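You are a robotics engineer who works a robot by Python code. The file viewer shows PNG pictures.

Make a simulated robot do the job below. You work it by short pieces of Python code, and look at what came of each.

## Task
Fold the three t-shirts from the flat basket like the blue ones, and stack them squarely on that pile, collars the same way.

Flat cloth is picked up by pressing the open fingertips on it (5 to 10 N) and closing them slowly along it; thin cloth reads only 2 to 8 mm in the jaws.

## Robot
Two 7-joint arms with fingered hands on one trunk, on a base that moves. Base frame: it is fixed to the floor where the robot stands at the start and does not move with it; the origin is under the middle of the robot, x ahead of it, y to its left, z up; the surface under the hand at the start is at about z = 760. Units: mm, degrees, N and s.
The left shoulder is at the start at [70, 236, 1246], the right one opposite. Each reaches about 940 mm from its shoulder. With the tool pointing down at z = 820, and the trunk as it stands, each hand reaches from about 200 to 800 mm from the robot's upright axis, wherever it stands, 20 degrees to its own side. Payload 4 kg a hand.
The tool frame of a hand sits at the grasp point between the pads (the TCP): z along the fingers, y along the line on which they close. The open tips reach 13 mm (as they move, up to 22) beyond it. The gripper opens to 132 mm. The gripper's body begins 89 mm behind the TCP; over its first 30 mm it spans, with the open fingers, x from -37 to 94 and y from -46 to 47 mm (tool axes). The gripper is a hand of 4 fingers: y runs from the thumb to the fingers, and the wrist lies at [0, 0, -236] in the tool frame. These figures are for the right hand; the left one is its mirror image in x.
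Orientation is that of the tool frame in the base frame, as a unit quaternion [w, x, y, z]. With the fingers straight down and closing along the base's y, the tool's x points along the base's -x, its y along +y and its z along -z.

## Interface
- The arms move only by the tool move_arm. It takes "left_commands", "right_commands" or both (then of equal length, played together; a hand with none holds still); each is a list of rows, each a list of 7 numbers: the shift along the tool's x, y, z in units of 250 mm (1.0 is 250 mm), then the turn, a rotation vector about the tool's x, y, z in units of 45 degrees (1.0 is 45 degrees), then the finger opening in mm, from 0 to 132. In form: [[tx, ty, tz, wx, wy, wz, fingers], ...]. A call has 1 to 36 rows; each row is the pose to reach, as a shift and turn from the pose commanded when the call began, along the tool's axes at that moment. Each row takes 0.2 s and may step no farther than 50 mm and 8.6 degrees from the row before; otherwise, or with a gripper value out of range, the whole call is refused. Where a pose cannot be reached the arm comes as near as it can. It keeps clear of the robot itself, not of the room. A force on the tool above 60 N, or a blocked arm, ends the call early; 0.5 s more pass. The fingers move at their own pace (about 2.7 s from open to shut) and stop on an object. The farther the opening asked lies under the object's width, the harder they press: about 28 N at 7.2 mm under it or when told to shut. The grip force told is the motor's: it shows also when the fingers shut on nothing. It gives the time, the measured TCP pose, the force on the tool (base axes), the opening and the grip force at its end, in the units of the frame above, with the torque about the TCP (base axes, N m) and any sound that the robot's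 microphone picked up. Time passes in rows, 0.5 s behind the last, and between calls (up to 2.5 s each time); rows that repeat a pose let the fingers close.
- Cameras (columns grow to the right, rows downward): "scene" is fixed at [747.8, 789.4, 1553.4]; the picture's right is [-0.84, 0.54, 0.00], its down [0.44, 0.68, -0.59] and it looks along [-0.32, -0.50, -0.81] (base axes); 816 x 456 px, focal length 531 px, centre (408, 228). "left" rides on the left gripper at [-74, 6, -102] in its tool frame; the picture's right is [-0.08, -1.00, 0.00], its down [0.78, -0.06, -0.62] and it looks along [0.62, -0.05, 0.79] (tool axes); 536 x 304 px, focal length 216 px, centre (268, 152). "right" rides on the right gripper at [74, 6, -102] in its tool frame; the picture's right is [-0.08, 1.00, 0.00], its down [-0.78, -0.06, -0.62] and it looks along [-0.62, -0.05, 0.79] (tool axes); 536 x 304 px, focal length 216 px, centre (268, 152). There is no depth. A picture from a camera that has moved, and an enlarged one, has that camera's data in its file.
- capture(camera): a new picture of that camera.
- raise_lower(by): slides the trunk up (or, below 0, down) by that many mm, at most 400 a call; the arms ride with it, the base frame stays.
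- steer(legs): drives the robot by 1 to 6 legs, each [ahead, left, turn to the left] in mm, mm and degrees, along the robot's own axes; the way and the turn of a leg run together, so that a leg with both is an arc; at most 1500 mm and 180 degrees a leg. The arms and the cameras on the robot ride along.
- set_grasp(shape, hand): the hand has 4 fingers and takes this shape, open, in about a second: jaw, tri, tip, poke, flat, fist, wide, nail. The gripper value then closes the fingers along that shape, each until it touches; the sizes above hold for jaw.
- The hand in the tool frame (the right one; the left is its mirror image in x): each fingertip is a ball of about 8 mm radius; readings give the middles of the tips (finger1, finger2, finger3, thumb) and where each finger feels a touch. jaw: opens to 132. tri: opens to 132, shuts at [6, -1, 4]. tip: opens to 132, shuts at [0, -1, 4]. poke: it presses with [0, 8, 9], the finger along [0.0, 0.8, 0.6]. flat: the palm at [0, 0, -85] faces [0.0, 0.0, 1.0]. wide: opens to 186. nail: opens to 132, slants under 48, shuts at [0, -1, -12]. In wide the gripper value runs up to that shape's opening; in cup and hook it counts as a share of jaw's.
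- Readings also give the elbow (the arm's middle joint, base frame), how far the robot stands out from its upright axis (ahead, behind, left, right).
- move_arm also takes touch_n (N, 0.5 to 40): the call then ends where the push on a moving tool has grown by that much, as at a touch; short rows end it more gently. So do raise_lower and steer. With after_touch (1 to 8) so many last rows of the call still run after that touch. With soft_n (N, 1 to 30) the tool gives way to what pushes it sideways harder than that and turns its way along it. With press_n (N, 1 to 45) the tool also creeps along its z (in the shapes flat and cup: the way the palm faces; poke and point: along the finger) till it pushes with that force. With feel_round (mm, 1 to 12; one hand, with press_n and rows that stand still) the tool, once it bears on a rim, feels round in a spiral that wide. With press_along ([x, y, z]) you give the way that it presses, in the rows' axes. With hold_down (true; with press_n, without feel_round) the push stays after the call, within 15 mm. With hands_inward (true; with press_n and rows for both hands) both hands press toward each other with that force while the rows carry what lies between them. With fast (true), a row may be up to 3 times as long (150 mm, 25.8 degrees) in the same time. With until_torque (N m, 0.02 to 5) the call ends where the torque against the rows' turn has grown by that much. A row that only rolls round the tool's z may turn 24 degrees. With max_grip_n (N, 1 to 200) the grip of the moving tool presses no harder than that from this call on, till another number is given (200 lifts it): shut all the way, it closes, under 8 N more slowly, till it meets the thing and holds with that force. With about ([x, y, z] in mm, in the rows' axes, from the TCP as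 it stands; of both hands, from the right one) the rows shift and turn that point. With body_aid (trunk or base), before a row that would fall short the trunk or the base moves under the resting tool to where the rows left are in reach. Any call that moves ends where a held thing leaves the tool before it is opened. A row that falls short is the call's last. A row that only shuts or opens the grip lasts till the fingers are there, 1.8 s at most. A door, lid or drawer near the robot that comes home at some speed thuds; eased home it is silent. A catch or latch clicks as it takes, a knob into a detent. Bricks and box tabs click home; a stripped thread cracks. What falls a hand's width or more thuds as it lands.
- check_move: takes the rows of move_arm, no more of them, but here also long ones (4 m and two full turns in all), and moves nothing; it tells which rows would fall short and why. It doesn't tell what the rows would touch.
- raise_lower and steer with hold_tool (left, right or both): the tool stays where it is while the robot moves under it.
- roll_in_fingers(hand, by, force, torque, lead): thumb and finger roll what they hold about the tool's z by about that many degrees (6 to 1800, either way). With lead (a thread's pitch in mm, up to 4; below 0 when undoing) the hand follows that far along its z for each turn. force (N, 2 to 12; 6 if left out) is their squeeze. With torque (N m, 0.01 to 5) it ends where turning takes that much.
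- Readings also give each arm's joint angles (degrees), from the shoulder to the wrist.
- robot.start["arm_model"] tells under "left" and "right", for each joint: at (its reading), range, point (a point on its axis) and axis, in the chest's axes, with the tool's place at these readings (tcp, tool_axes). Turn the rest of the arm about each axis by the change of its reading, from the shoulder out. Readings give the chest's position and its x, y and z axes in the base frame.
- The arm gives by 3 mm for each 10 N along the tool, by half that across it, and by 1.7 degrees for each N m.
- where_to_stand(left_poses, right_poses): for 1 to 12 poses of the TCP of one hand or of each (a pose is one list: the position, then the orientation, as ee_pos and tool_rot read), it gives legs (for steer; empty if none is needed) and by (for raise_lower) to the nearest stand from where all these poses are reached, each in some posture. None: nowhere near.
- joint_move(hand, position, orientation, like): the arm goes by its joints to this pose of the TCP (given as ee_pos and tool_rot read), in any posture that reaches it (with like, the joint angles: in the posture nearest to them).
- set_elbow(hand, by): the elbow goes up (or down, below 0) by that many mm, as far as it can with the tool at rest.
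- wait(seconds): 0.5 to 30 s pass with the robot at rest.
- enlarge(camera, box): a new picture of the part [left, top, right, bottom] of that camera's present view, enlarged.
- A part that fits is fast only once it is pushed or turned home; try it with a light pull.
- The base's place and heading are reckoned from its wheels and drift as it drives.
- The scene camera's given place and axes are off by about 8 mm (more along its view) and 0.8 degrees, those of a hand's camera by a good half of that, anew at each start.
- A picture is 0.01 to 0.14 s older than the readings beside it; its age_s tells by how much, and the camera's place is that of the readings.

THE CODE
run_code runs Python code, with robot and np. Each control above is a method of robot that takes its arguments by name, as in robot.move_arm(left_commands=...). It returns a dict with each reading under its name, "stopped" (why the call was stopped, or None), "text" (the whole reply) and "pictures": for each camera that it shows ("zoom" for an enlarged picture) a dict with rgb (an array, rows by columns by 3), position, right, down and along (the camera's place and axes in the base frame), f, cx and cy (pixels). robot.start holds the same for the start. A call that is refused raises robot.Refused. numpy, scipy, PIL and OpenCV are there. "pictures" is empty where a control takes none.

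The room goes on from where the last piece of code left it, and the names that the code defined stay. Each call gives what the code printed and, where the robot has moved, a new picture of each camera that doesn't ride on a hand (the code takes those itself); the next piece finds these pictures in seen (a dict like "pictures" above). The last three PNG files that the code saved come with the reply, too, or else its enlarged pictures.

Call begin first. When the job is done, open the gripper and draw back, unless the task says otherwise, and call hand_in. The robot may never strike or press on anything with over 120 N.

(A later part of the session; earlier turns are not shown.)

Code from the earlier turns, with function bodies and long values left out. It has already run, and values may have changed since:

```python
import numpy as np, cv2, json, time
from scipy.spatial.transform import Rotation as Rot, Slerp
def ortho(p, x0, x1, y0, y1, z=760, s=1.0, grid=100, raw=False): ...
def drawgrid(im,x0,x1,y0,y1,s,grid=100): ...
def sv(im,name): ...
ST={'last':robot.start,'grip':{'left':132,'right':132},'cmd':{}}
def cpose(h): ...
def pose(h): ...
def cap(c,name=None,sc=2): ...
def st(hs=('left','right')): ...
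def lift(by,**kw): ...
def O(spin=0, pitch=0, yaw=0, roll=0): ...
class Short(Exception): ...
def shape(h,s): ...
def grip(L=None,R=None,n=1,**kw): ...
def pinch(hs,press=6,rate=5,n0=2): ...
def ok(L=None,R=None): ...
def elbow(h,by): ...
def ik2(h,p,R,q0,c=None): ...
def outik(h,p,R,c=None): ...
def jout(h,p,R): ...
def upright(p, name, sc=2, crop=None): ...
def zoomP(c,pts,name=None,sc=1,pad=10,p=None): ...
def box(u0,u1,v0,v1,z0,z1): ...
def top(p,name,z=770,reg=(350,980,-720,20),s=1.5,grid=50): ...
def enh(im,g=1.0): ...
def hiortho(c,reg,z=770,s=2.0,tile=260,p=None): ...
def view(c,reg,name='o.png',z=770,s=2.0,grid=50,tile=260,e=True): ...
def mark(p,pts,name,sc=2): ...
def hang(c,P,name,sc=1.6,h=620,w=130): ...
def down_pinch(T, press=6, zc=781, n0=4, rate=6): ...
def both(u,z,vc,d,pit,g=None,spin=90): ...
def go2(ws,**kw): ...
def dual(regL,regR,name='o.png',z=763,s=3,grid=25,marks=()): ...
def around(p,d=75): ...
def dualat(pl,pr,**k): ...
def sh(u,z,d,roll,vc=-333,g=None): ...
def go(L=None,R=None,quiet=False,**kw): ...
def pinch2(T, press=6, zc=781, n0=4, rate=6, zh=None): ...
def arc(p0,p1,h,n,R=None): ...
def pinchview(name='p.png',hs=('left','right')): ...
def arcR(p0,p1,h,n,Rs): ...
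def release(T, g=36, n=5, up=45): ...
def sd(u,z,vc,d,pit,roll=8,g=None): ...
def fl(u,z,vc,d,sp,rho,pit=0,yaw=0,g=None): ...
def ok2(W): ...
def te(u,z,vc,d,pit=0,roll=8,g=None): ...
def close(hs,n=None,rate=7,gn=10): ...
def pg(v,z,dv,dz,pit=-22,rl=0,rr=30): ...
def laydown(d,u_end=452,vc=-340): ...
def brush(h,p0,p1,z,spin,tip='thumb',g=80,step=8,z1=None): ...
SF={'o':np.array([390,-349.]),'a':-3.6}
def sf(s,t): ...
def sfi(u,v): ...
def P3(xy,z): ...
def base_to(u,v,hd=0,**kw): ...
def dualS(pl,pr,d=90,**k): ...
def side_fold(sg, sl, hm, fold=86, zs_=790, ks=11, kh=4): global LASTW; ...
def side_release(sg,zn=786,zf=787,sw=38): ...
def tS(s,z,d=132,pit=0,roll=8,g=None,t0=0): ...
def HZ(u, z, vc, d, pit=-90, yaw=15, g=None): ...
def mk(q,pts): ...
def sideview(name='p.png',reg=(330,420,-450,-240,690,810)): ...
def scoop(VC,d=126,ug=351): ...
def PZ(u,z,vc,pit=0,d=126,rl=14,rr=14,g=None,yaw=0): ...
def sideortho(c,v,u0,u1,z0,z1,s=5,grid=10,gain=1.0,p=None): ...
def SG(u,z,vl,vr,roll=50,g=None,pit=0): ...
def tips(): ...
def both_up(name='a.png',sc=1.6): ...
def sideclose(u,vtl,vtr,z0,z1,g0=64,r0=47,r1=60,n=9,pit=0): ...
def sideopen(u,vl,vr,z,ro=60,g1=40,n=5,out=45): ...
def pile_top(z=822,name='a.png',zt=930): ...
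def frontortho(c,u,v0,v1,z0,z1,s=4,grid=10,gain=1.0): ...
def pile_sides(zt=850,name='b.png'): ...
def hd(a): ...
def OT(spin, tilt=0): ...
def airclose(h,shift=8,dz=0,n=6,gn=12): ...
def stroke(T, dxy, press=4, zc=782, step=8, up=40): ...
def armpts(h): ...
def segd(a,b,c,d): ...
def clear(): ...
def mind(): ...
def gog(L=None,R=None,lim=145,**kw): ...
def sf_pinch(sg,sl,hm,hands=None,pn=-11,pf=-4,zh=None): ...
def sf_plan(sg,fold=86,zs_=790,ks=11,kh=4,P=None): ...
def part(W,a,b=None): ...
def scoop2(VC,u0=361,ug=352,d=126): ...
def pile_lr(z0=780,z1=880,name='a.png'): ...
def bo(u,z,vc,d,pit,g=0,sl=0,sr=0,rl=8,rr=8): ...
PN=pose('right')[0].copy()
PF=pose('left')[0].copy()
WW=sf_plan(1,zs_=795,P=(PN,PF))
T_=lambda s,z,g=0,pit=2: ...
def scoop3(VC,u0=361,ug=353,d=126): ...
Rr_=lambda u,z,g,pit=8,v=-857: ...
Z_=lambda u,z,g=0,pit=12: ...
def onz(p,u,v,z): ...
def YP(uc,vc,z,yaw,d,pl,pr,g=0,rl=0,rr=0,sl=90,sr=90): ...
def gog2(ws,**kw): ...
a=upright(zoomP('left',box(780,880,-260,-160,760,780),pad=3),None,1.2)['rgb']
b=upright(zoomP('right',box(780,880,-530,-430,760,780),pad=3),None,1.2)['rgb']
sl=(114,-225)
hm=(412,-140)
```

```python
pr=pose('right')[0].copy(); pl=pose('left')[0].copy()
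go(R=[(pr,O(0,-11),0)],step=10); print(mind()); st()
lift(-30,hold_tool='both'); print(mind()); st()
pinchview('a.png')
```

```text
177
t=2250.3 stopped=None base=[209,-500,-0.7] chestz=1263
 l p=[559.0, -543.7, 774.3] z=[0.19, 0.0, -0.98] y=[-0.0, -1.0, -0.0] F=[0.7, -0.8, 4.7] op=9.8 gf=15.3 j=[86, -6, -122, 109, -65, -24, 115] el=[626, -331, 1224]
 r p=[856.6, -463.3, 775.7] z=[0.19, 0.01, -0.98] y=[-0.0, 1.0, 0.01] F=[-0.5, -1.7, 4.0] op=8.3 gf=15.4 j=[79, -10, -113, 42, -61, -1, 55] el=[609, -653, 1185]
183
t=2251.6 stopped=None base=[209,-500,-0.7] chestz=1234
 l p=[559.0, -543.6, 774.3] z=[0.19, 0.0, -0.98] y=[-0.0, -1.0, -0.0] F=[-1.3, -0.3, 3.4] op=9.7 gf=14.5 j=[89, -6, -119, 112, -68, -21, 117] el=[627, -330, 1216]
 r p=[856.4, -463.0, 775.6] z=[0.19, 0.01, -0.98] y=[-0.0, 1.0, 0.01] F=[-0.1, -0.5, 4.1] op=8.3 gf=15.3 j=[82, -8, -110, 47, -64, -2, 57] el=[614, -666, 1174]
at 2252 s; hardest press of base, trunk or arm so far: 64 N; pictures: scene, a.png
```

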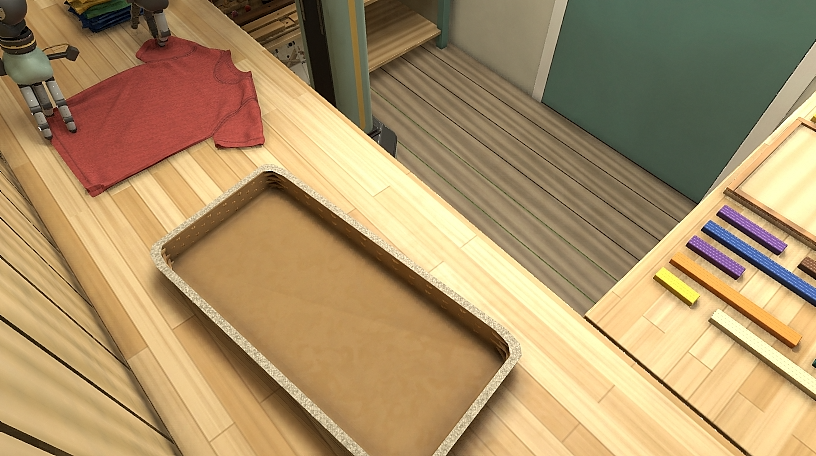

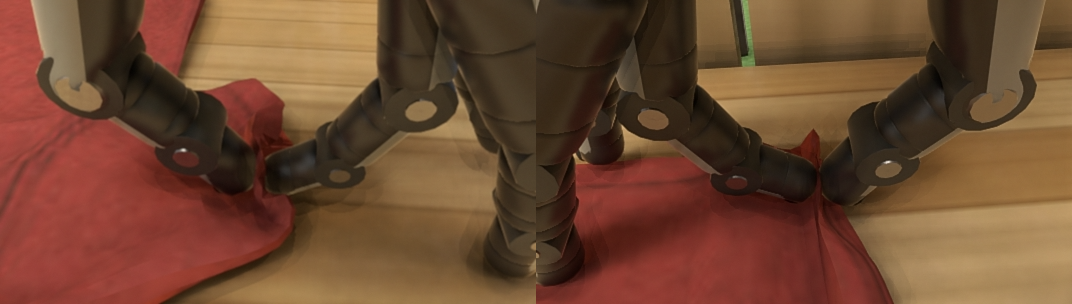

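```python
FP=[12,13,15,17,19,21,22,23]
def sf_plan(sg,fold=86,zs_=790,ks=11,kh=4,P=None):
    A=SF['a']; near,far=('left','right') if sg<0 else ('right','left')
    sp={'left':180+A,'right':A}
    pn,pf=P or (pose(near)[0].copy(),pose(far)[0].copy()); sn,tn=sfi(*pn[:2]); s_f,tf=sfi(*pf[:2])
    en=2*sg*(fold+ks)-tn; ef=2*sg*(fold+kh)-tf
    AN=arcR(pn,P3(sf(sn-1,en),zs_),abs(en-tn)*.36,12,[O(sp[near],p,0,roll=sg*a) for p,a in((-11,5),(-11,10),(-10,15),(-8,20),(-6,23),(-3,25),(0,25))])
    AF=arcR(pf,P3(sf(s_f+1,ef),787),abs(ef-tf)*.37,12,[O(sp[far],-a) for a in FP])
    print('near',np.round([sn,tn,en]),'far',np.round([s_f,tf,ef]))
    return {('L' if near=='left' else 'R'):AN,('L' if far=='left' else 'R'):AF}
def side_release(sg,zn=786,zf=787,sw=38):
    A=SF['a']; near,far=('left','right') if sg<0 else ('right','left')
    sp={'left':180+A,'right':A}; d=np.r_[-sg*(sf(0,1)-sf(0,0)),0]
    pn=cpose(near)[0].copy(); pf=cpose(far)[0].copy(); pn[2]=zn; pf[2]=zf
    Rn=lambda r:O(sp[near],0,0,roll=sg*r); Rf=O(sp[far],-FP[-1])
    N=[(pn+d*3+[0,0,2],Rn(20),8),(pn+d*6+[0,0,2],Rn(14),16),(pn+d*9+[0,0,1],Rn(8),24),(pn+d*12,Rn(3),28),(pn+d*12,Rn(0),28)]
    F=[(pf+d*3,Rf,8),(pf+d*6,Rf,16),(pf+d*9,Rf,24),(pf+d*12,Rf,28),(pf+d*12,Rf,28)]
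    for i in range(1,5): N.append((pn+d*(12+sw*i/4),Rn(0),28)); F.append((pf+d*(12+sw*.6*i/4),Rf,28))
    for i in range(1,4): N.append((pn+d*(14+sw)+[0,0,18*i],Rn(0),36)); F.append((pf+d*(14+sw*.6)+[0,0,18*i],Rf,36))
    go(**{('L' if near=='left' else 'R'):N,('L' if far=='left' else 'R'):F},check=False)
PN=pose('left')[0].copy(); PF=pose('right')[0].copy()
WW=sf_plan(-1,zs_=790,P=(PN,PF))
gog(**part(WW,0,4),lim=155); st()
both_up('a.png')
```

```text
near [ 117. -204.   10.] far [ 414. -123.  -57.]
gap 194; gap 209; gap 223; gap 227; 
t=2256.5 stopped=None base=[209,-500,-0.7] chestz=1232
 l p=[558.3, -489.1, 842.6] z=[0.13, -0.34, -0.93] y=[-0.05, -0.94, 0.33] F=[0.5, -0.5, -0.4] op=5.7 gf=6.9 j=[94, 27, -118, 135, -49, -26, 96] el=[605, -135, 1244]
 r p=[855.8, -446.8, 797.8] z=[0.29, -0.01, -0.96] y=[0.0, 1.0, -0.01] F=[0.4, -0.5, 0.4] op=8.3 gf=15.3 j=[84, -7, -109, 55, -65, -10, 63] el=[619, -669, 1187]
at 2257 s; hardest press of base, trunk or arm so far: 64 N; pictures: scene, a.png
```

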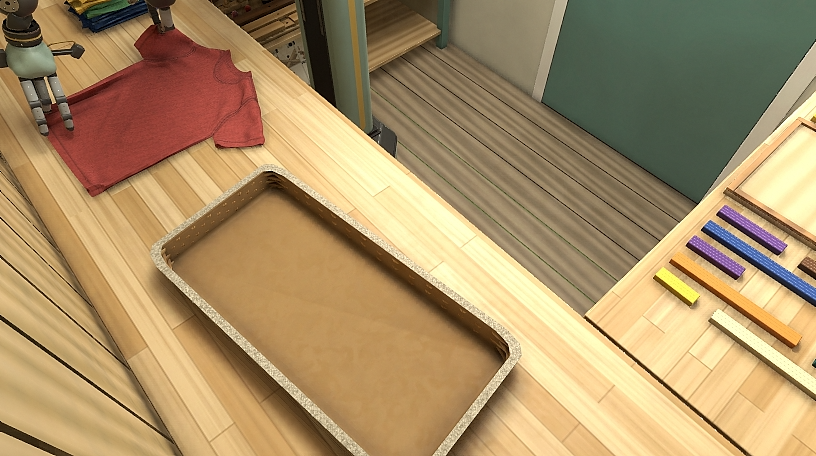

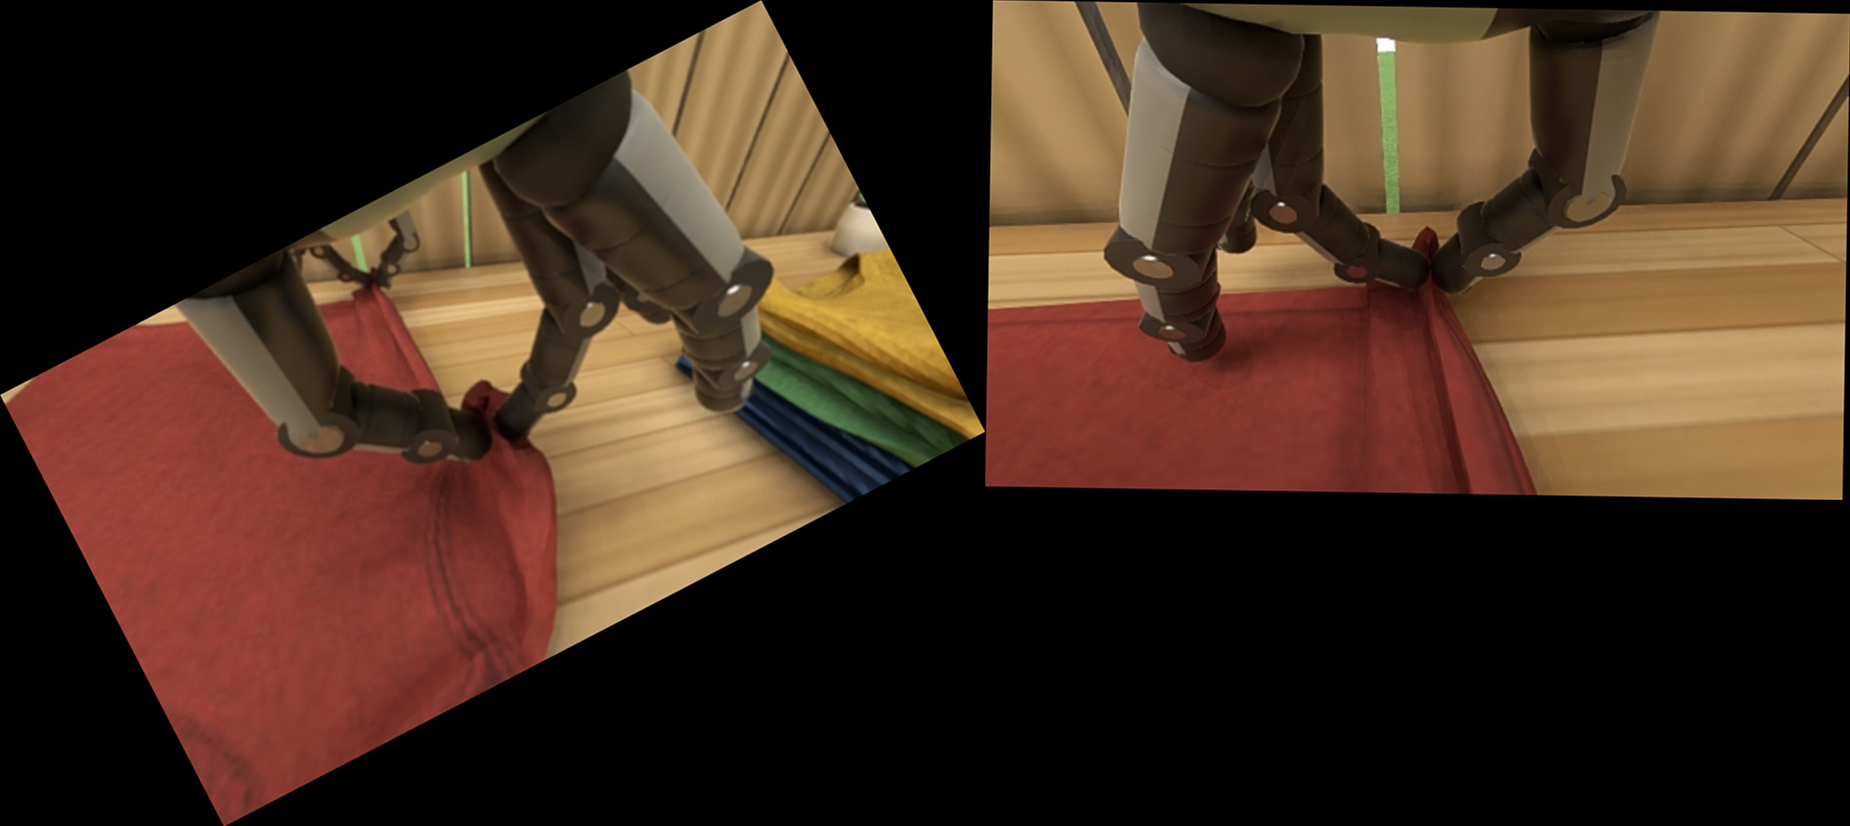

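```python
gog(**part(WW,4),lim=155); st()
both_up('a.png')
dual((430,760,-500,-260),(640,900,-500,-260),'b.png',z=772,s=3) if False else None
sv(np.hstack([drawgrid(ortho(cap('left'),430,900,-520,-260,z=772,s=2,raw=True),430,900,-520,-260,2,25),drawgrid(ortho(cap('right'),430,900,-520,-260,z=772,s=2,raw=True),430,900,-520,-260,2,25)]),'b.png')
```

```text
gap 230; gap 225; gap 223; gap 231; gap 238; gap 245; gap 250; gap 254; 
t=2265.5 stopped=None base=[209,-500,-0.7] chestz=1236
 l p=[560.5, -329.4, 786.6] z=[0.0, -0.42, -0.91] y=[-0.0, -0.91, 0.42] F=[0.1, 0.1, 0.2] op=5.7 gf=6.8 j=[88, 63, -125, 128, -38, -9, 54] el=[465, 30, 1212]
 r p=[858.4, -397.3, 782.8] z=[0.39, -0.01, -0.92] y=[0.01, 1.0, -0.01] F=[-0.7, -0.2, -0.2] op=8.3 gf=14.7 j=[81, -14, -111, 50, -61, -16, 65] el=[607, -627, 1172]
at 2266 s; hardest press of base, trunk or arm so far: 64 N; pictures: scene, a.png, b.png
```

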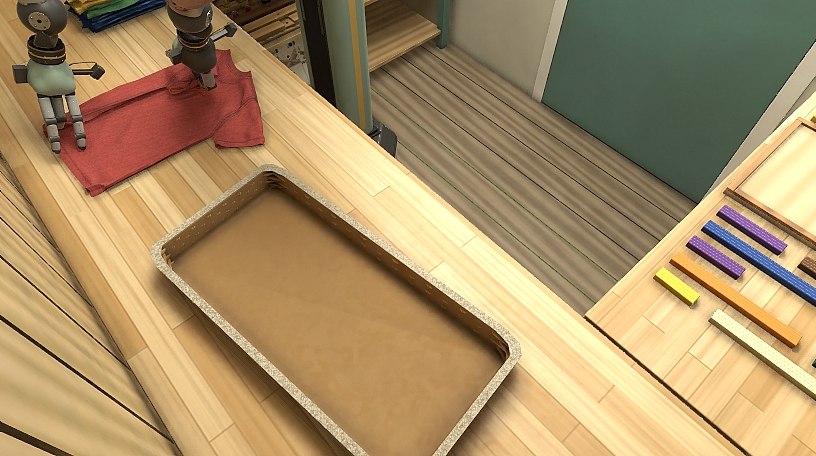

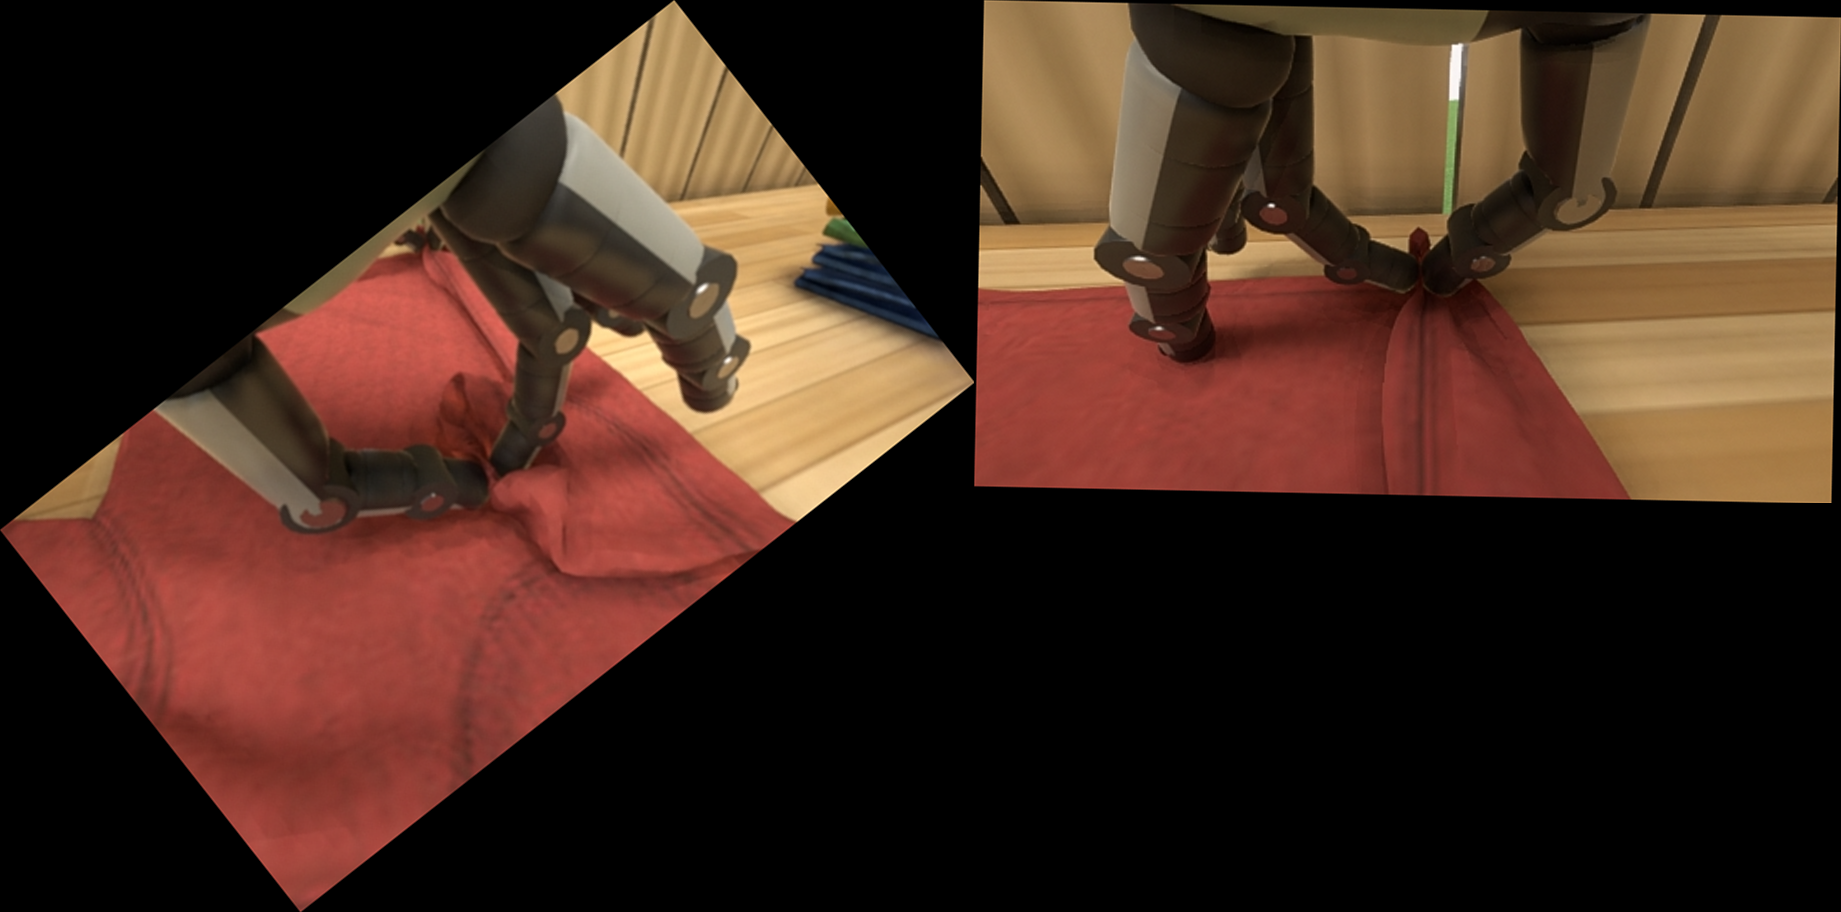

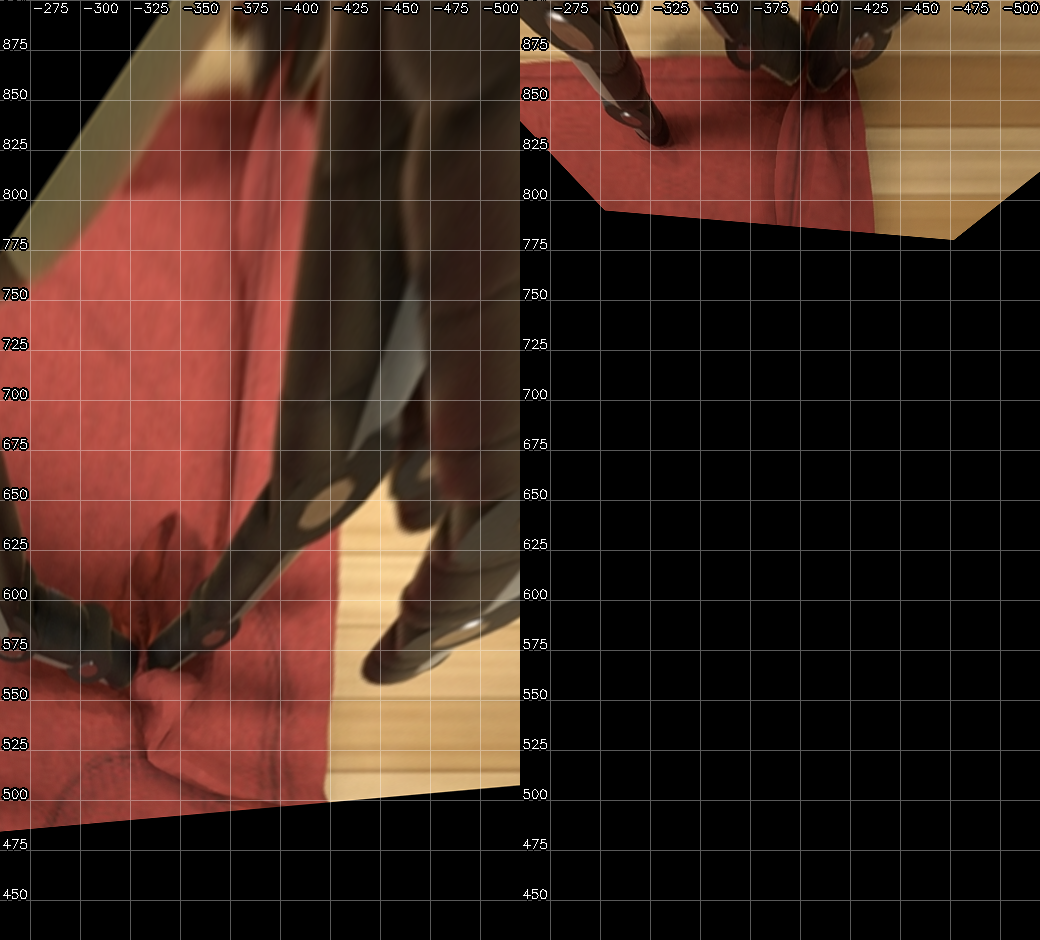

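```python
pl,Rl=cpose('left'); pr,Rr=cpose('right')
go(L=[(pl+[0,4,0],Rl,0)],R=[(pr+[1,7,0],Rr,0)],step=6)
side_release(-1,zn=786,sw=25); st(); print(mind())
gog(L=[([580,-260,900],O(150,-8),60)],R=[([790,-440,900],O(10,-10),100)],step=40)
base_to(208,-350); st()
view('scene',(400,920,-560,-60),'b.png',z=768,s=1.8)
```

```text
t=2270.1 stopped=None base=[209,-500,-0.7] chestz=1248
 l p=[559.6, -286.4, 838.7] z=[0.0, 0.0, -1.0] y=[-0.0, -1.0, -0.0] F=[0.4, -0.3, 0.0] op=35.3 gf=0.0 j=[96, 48, -119, 135, -69, -15, 83] el=[535, -26, 1256]
 r p=[858.3, -360.5, 838.0] z=[0.39, -0.01, -0.92] y=[0.01, 1.0, -0.01] F=[0.5, 0.7, -1.0] op=33.9 gf=0.0 j=[84, -20, -108, 43, -66, -14, 64] el=[593, -593, 1202]
208
gap 265; 
t=2274.2 stopped=None base=[212,-353,-0.6] chestz=1251
 l p=[578.7, -108.4, 899.1] z=[0.14, 0.0, -0.99] y=[-0.49, -0.87, -0.07] F=[0.8, -0.5, -0.4] op=59.0 gf=0.1 j=[104, 57, -117, 142, -74, -15, 53] el=[497, 157, 1290]
 r p=[788.1, -289.1, 899.7] z=[0.17, -0.01, -0.98] y=[-0.17, 0.98, -0.04] F=[0.1, -0.7, -0.5] op=98.0 gf=0.0 j=[94, -3, -104, 72, -76, -2, 65] el=[625, -543, 1265]
at 2274 s; hardest press of base, trunk or arm so far: 64 N; pictures: scene, b.png
```

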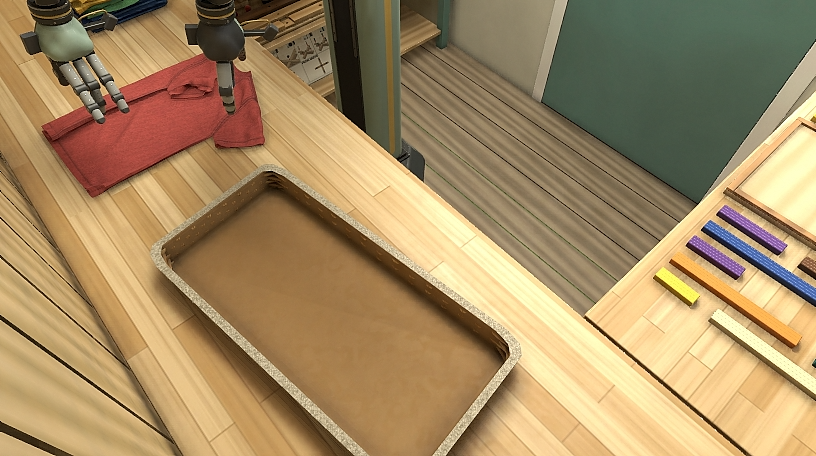

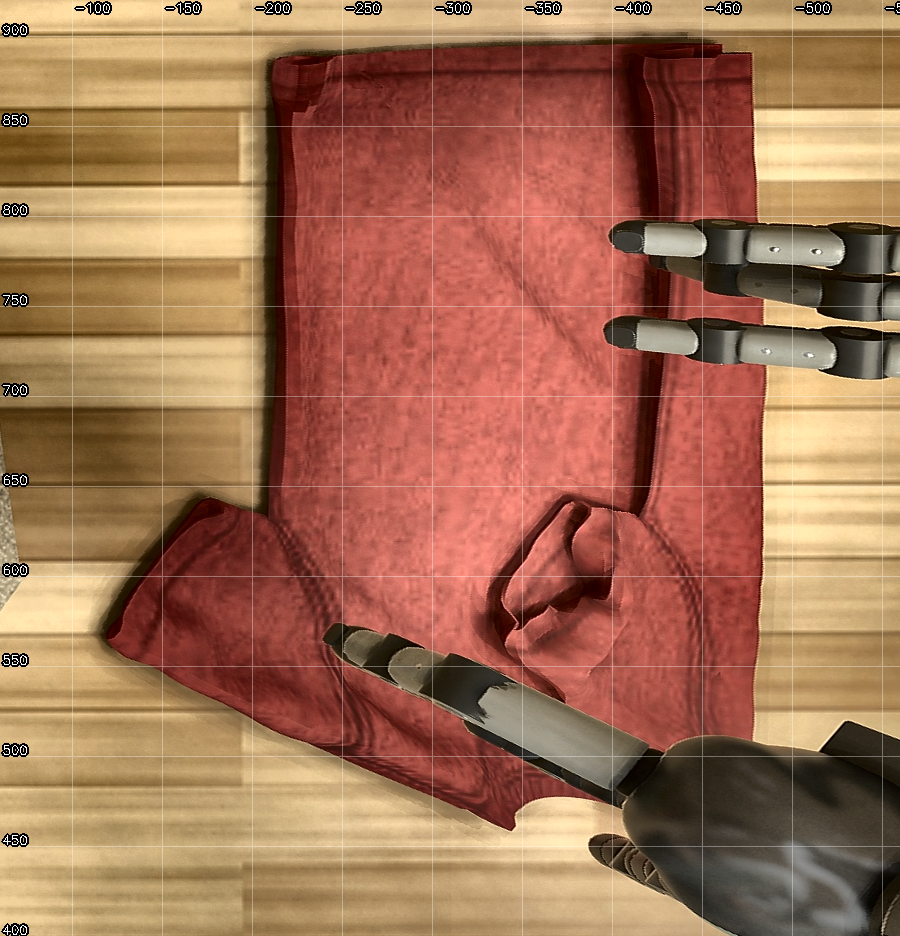

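```python
gog(L=[([560,-60,930],O(130,-8),60)],R=[([690,-400,900],O(10,-5),132)],step=40); st()
a=drawgrid(ortho(cap('right'),560,900,-500,-160,z=772,s=2.4,raw=True),560,900,-500,-160,2.4,25)
gog(R=[([520,-390,890],O(10,0),132)],step=40); st()
b=drawgrid(ortho(cap('right'),400,740,-500,-160,z=772,s=2.4,raw=True),400,740,-500,-160,2.4,25)
sv(np.hstack([a,b]),'a.png')
sv(upright(zoomP('right',box(500,660,-420,-280,760,800),pad=3),None,1.6)['rgb'],'b.png')
```

```text
Traceback (most recent call last):
  File "code378", line 1, in <module>
    gog(L=[([560,-60,930],O(130,-8),60)],R=[([690,-400,900],O(10,-5),132)],step=40); st()
    ~~~^^^^^^^^^^^^^^^^^^^^^^^^^^^^^^^^^^^^^^^^^^^^^^^^^^^^^^^^^^^^^^^^^^^^^^^^^^^^
  File "code203", line 7, in gog
    go(L=L and L[i:i+1],R=R and R[i:i+1],**kw); m=mind(); print('gap',m,end='; ')
    ~~^^^^^^^^^^^^^^^^^^^^^^^^^^^^^^^^^^^^^^^^
  File "code47", line 4, in go
    r=_go(L=L,R=R,quiet=quiet,**kw)
  File "code10", line 8, in go
    raise Short(r['text'].split('\n')[0][:400]+' || '+' '.join(l[:400] for l in r['text'].split('\n')[1:] if 'fall short' in l))
Short: left hand would fall short: row 3, 4 (row 3: joint 4, 5 at its end (1 is at the shoulder); short by 8.0 mm and 3.0 degrees; the last pose is in reach with the trunk moved by 50.0 mm; with body_aid the robot looks for a place from which the rows are in reach) ||
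at 2274 s; hardest press of base, trunk or arm so far: 64 N; pictures: scene
```

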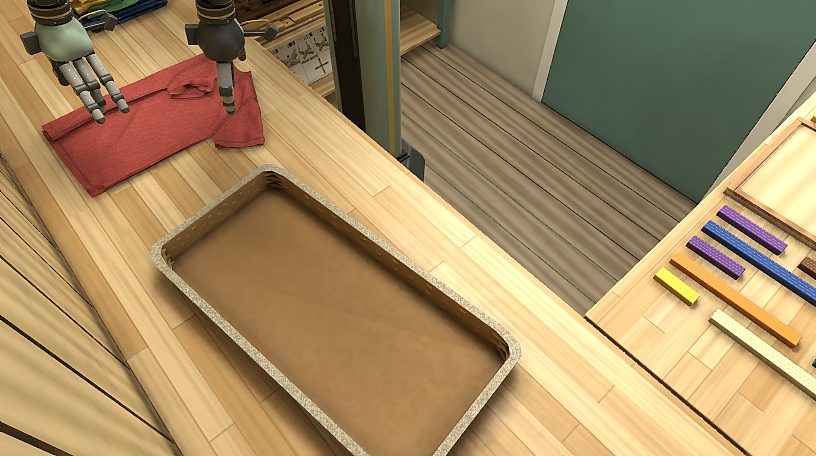

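```python
gog(L=[([680,-90,920],O(100,-8),60)],R=[([690,-400,900],O(10,-5),132)],step=40); st()
a=drawgrid(ortho(cap('right'),560,900,-500,-160,z=772,s=2.4,raw=True),560,900,-500,-160,2.4,25)
gog(R=[([560,-390,880],O(10,0),132)],step=40); st()
b=drawgrid(ortho(cap('right'),400,740,-500,-160,z=772,s=2.4,raw=True),400,740,-500,-160,2.4,25)
sv(np.hstack([a,b]),'a.png')
sv(upright(zoomP('right',box(500,660,-420,-280,760,800),pad=3),None,1.6)['rgb'],'b.png')
```

```text
gap 309; 
t=2276.5 stopped=None base=[212,-353,-0.6] chestz=1251
 l p=[682.1, -91.6, 920.1] z=[0.14, 0.0, -0.99] y=[-0.97, -0.17, -0.14] F=[0.3, -0.9, 0.2] op=59.0 gf=0.1 j=[108, 54, -116, 123, -72, -5, -12] el=[502, 146, 1305]
 r p=[689.7, -400.8, 898.0] z=[0.09, 0.0, -1.0] y=[-0.17, 0.99, -0.01] F=[0.5, 0.0, 0.0] op=131.9 gf=0.0 j=[101, 17, -111, 108, -69, 0, 79] el=[612, -665, 1307]
gap 315; 
t=2277.8 stopped=None base=[212,-353,-0.6] chestz=1255
 l p=[681.8, -91.6, 920.1] z=[0.14, 0.0, -0.99] y=[-0.98, -0.17, -0.14] F=[0.2, -0.8, 0.5] op=59.0 gf=0.0 j=[107, 54, -116, 123, -72, -6, -13] el=[505, 146, 1309]
 r p=[559.6, -391.8, 877.5] z=[0.01, 0.0, -1.0] y=[-0.17, 0.99, 0.0] F=[0.8, -0.3, -0.4] op=131.9 gf=0.1 j=[97, 14, -110, 125, -71, -5, 98] el=[622, -652, 1284]
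at 2278 s; hardest press of base, trunk or arm so far: 64 N; pictures: scene, a.png, b.png
```

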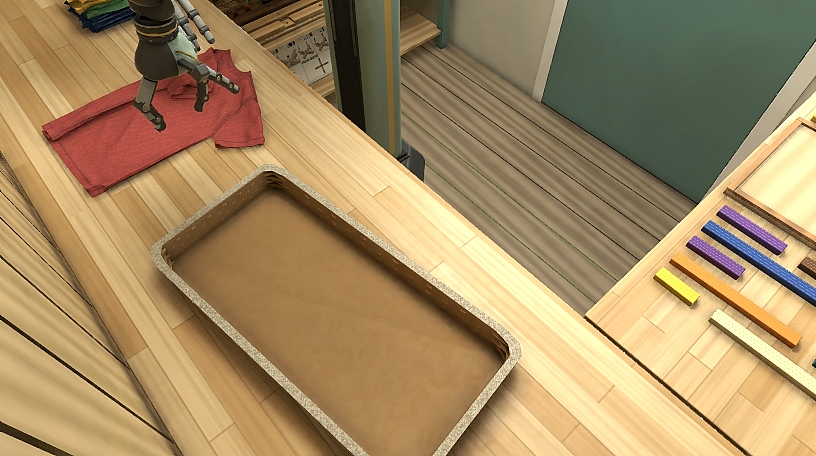

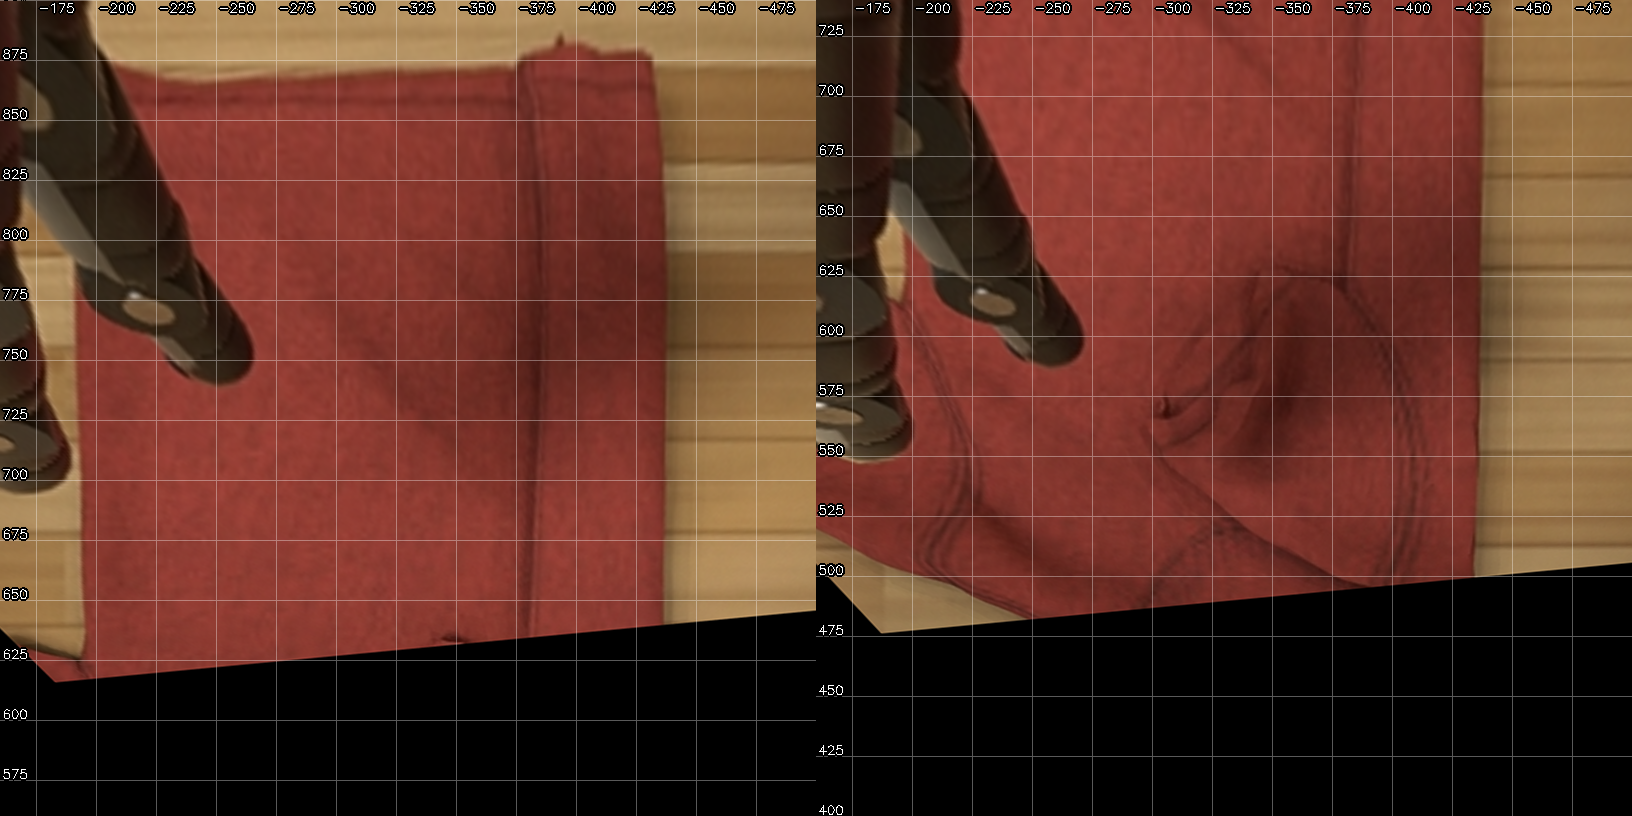

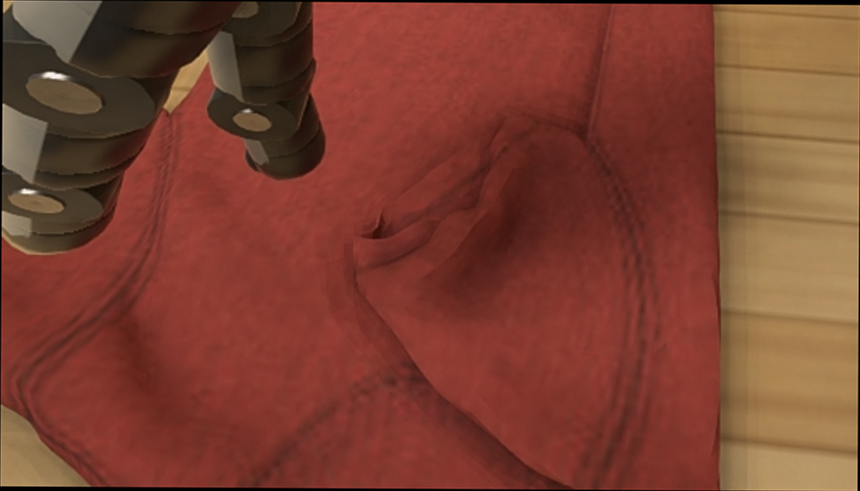

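```python
brush('right',(562,-378),(598,-308),787,10,tip='thumb',g=80,step=8)
gog(R=[([560,-390,880],O(10,0),132)],step=40); st()
sv(upright(zoomP('right',box(500,660,-420,-280,760,800),pad=3),None,1.6)['rgb'],'b.png')
view('scene',(400,920,-560,-60),'a.png',z=768,s=1.8)
```

```text
F [-0.1  0.   0.2]
gap 315; 
t=2284.4 stopped=None base=[212,-353,-0.6] chestz=1258
 l p=[680.8, -92.9, 920.9] z=[0.14, 0.0, -0.99] y=[-0.98, -0.17, -0.14] F=[-1.1, -0.5, -0.6] op=59.0 gf=0.0 j=[107, 54, -117, 123, -71, -6, -13] el=[509, 146, 1312]
 r p=[558.0, -391.6, 878.2] z=[0.0, 0.01, -1.0] y=[-0.17, 0.99, 0.01] F=[0.2, -0.1, -0.8] op=131.1 gf=0.0 j=[98, 14, -112, 125, -69, -5, 98] el=[619, -649, 1295]
at 2284 s; hardest press of base, trunk or arm so far: 64 N; pictures: scene, b.png, a.png
```

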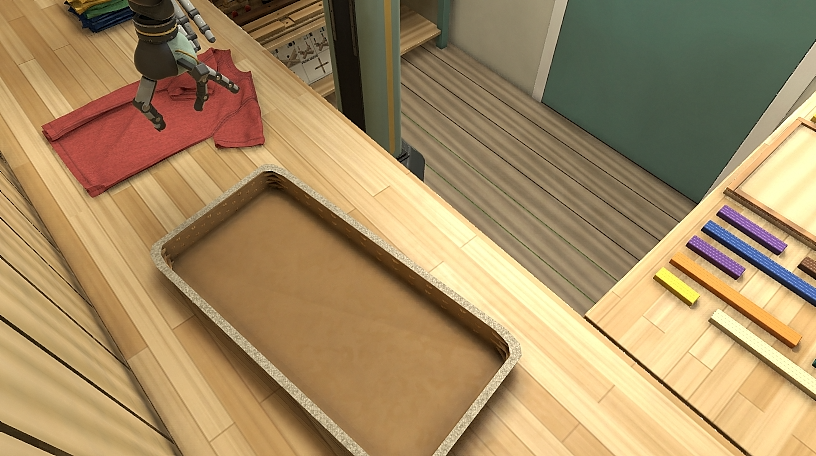

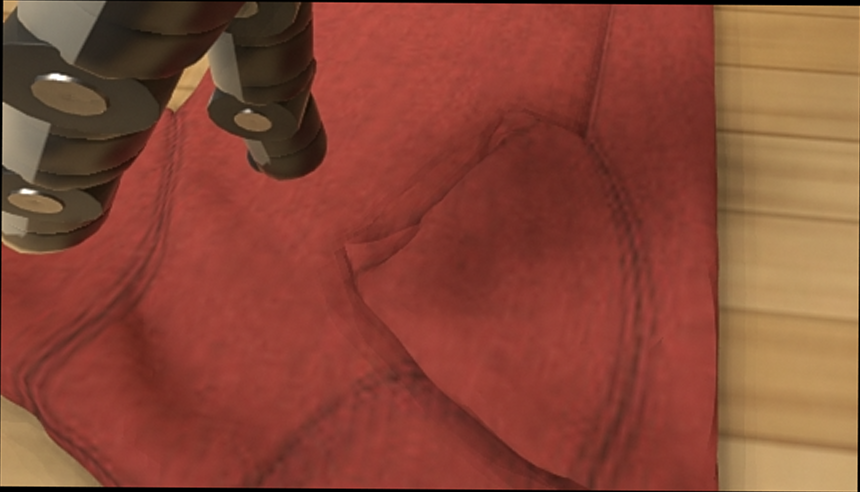

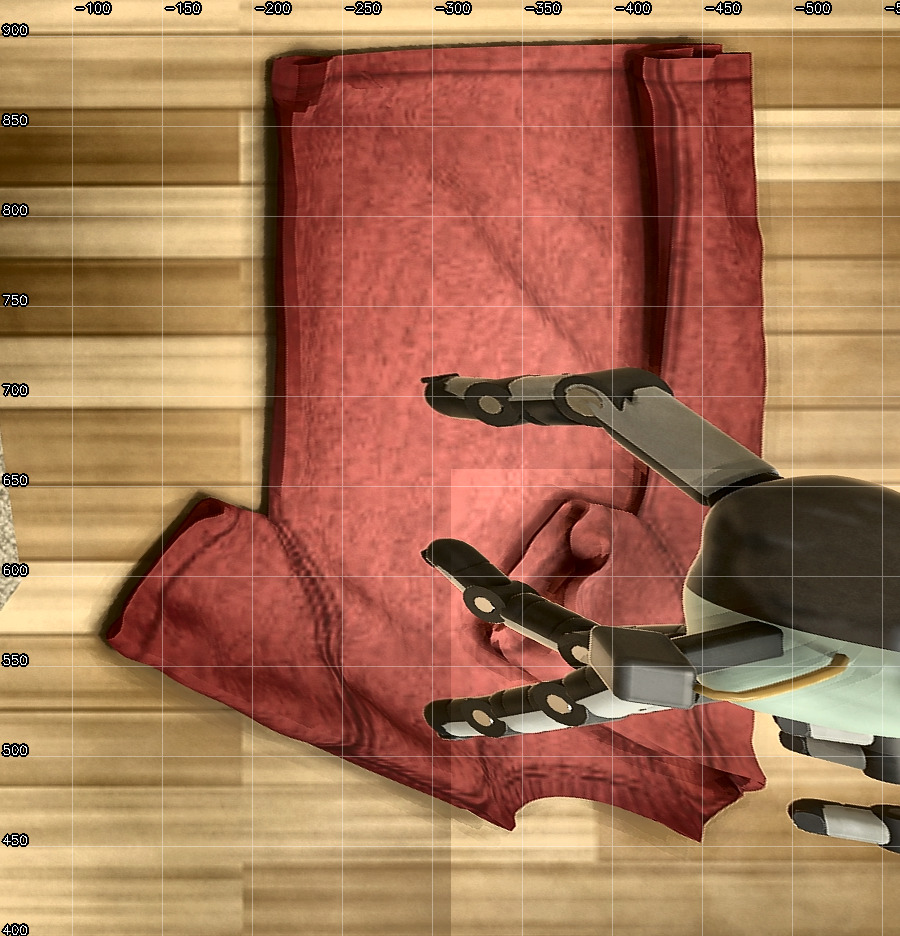

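```python
gog(L=[([740,-160,920],O(140,-10),50),([810,-290,920],O(178,-11),40)],R=[([550,-380,910],O(5,-8),60),([545,-350,910],O(0,-11),40)],step=45)
base_to(208,-205); st()
sl=(112,228); hm=(410,140)
gog(L=[(P3(sf(*hm),880),O(180,-11),36),(P3(sf(*hm),825),O(180,-11),36)],R=[(P3(sf(sl[0],sl[1]-40),880),O(0,-11),36),(P3(sf(*sl),845),O(0,-11),36)],step=35); st()
dual(around(sf(*hm),80),(480,640,-170,30),name='a.png',z=766,s=3.4,marks=(sf(*hm),sf(*sl)))
both_up('b.png')
```

```text
gap 287; gap 264; 
t=2290.6 stopped=None base=[206,-204,-1.0] chestz=1255
 l p=[810.9, -144.0, 919.7] z=[0.19, -0.0, -0.98] y=[-0.04, -1.0, -0.01] F=[1.0, 0.3, 0.2] op=39.8 gf=0.1 j=[99, 17, -108, 88, -71, -2, 69] el=[619, 97, 1297]
 r p=[543.0, -204.1, 907.5] z=[0.19, 0.01, -0.98] y=[0.0, 1.0, 0.01] F=[0.0, 0.2, -0.6] op=40.1 gf=0.1 j=[107, 0, -112, 130, -69, -9, 127] el=[609, -418, 1345]
gap 220; gap 196; 
t=2292.5 stopped=None base=[206,-204,-1.1] chestz=1256
 l p=[851.8, -199.6, 825.0] z=[0.19, -0.0, -0.98] y=[-0.01, -1.0, -0.0] F=[0.6, -0.7, 0.2] op=36.1 gf=0.1 j=[88, 3, -112, 62, -64, -2, 62] el=[630, 11, 1232]
 r p=[553.1, -112.3, 843.8] z=[0.19, -0.0, -0.98] y=[-0.0, 1.0, -0.01] F=[-0.9, -0.5, -0.5] op=35.9 gf=0.1 j=[98, -15, -116, 109, -67, -10, 122] el=[600, -327, 1293]
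at 2292 s; hardest press of base, trunk or arm so far: 64 N; pictures: scene, a.png, b.png
```

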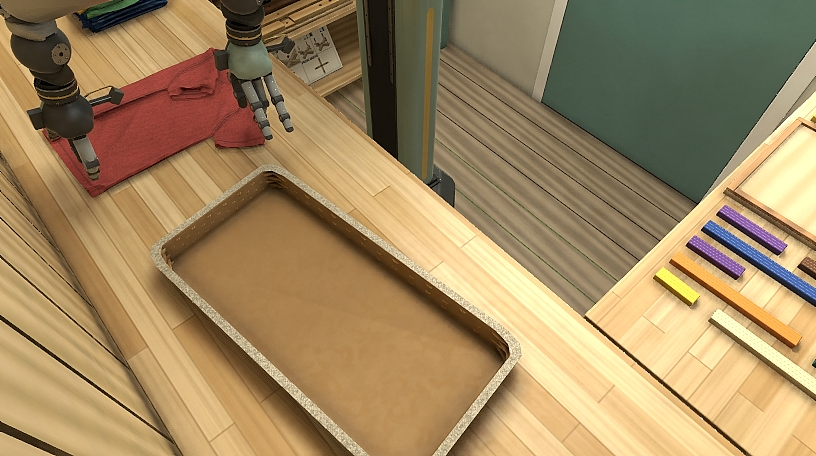

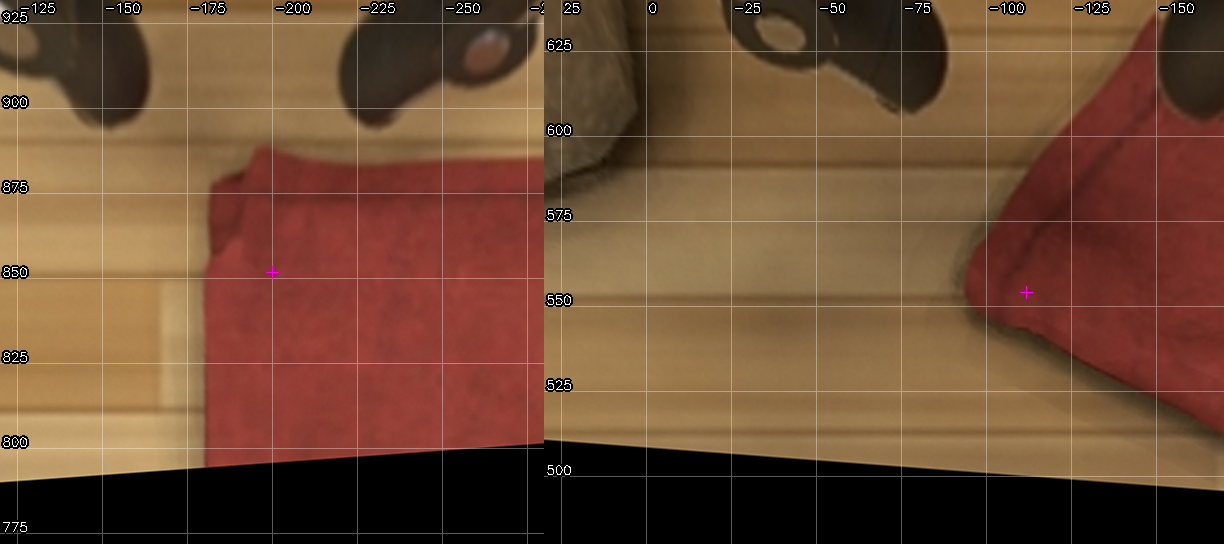

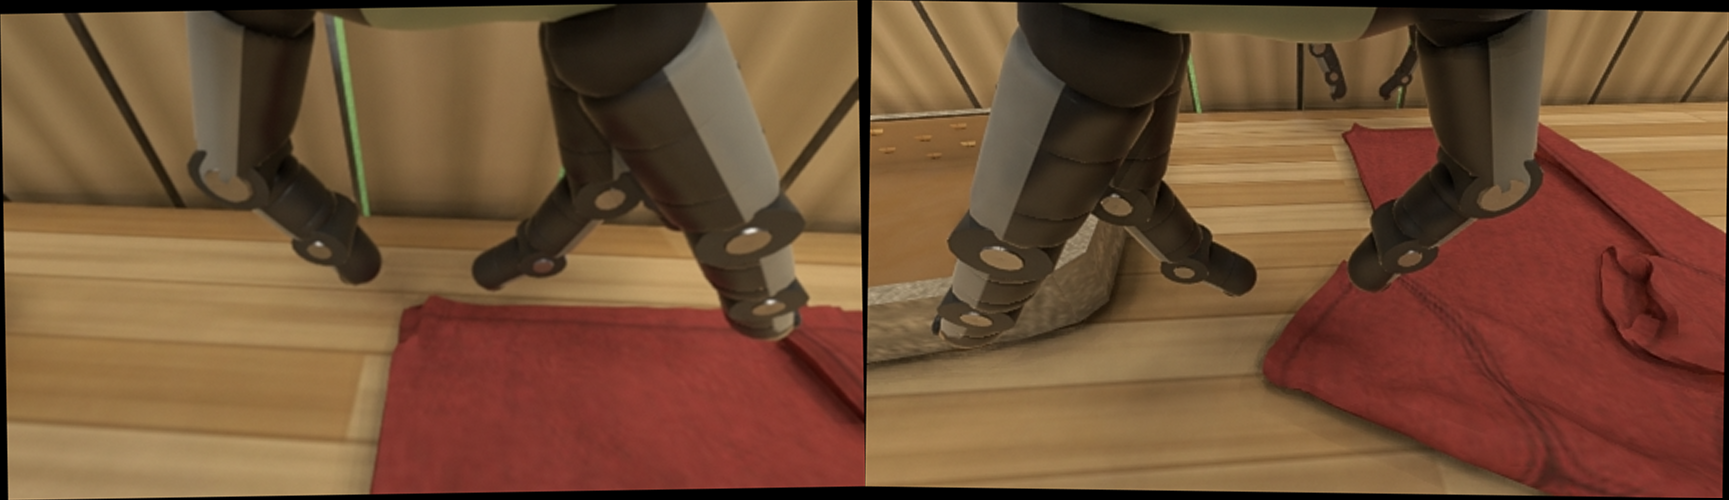

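```python
RR=O(20,-11); yr=RR.as_matrix()[:2,1]
gog(L=[([856,-194,810],O(180,-11),36)],R=[([556,-109,845],RR,36),([556,-109,810],RR,36)][1:],step=15,touch_n=6); st()
r=ST['last']; print({k:v for k,v in r.items() if 'right' in k and ('tip' in k or 'touch' in k)})
pinch2({'left':([856,-194],O(180,-11),36,(0,-14)),'right':([556,-109],RR,36,-14*yr)},zc=780,press=7,n0=5); print(mind())
PN=pose('right')[0].copy(); PF=pose('left')[0].copy()
WW=sf_plan(1,fold=83,zs_=795,P=(PN,PF))
WW['R']=[(p,Rot.from_euler('z',20*max(0,1-(i+1)/6),degrees=True)*R,g) for i,(p,R,g) in enumerate(WW['R'])]
go(**part(WW,0,4)); st(); print(mind())
both_up('a.png')
```

```text
gap 196; 
t=2295.1 stopped=None base=[206,-204,-1.1] chestz=1251
 l p=[853.9, -194.5, 809.2] z=[0.19, 0.0, -0.98] y=[0.0, -1.0, -0.0] F=[-0.5, -0.0, -0.2] op=36.1 gf=0.0 j=[88, 2, -115, 61, -62, 0, 63] el=[628, 11, 1226]
 r p=[555.8, -107.9, 810.1] z=[0.19, -0.0, -0.98] y=[-0.33, 0.94, -0.07] F=[-0.1, 0.1, 0.9] op=35.9 gf=0.1 j=[94, -16, -118, 105, -66, -14, 99] el=[605, -327, 1260]
{'right_fingertips': [[23.0, 101.0, -10.5], [-0.3, 26.2, 5.1], [-23.5, 103.0, -12.9], [0.5, -27.3, 3.5]]}
left pinched at [ 855.9 -209.8  774.3] op 10.6 F [-0.8  0.3  7.7]
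right pinched at [ 561.4 -120.3  774.1] op 11.4 F [-1.4  1.   7.4]
187
near [119. 220. -32.] far [414. 130.  44.]
Traceback (most recent call last):
  File "code382", line 7, in <module>
    WW['R']=[(p,Rot.from_euler('z',20*max(0,1-(i+1)/6),degrees=True)*R,g) for i,(p,R,g) in enumerate(WW['R'])]
                                                                                ^^^^^^^
ValueError: not enough values to unpack (expected 3, got 2)
at 2299 s; hardest press of base, trunk or arm so far: 64 N; pictures: scene
```

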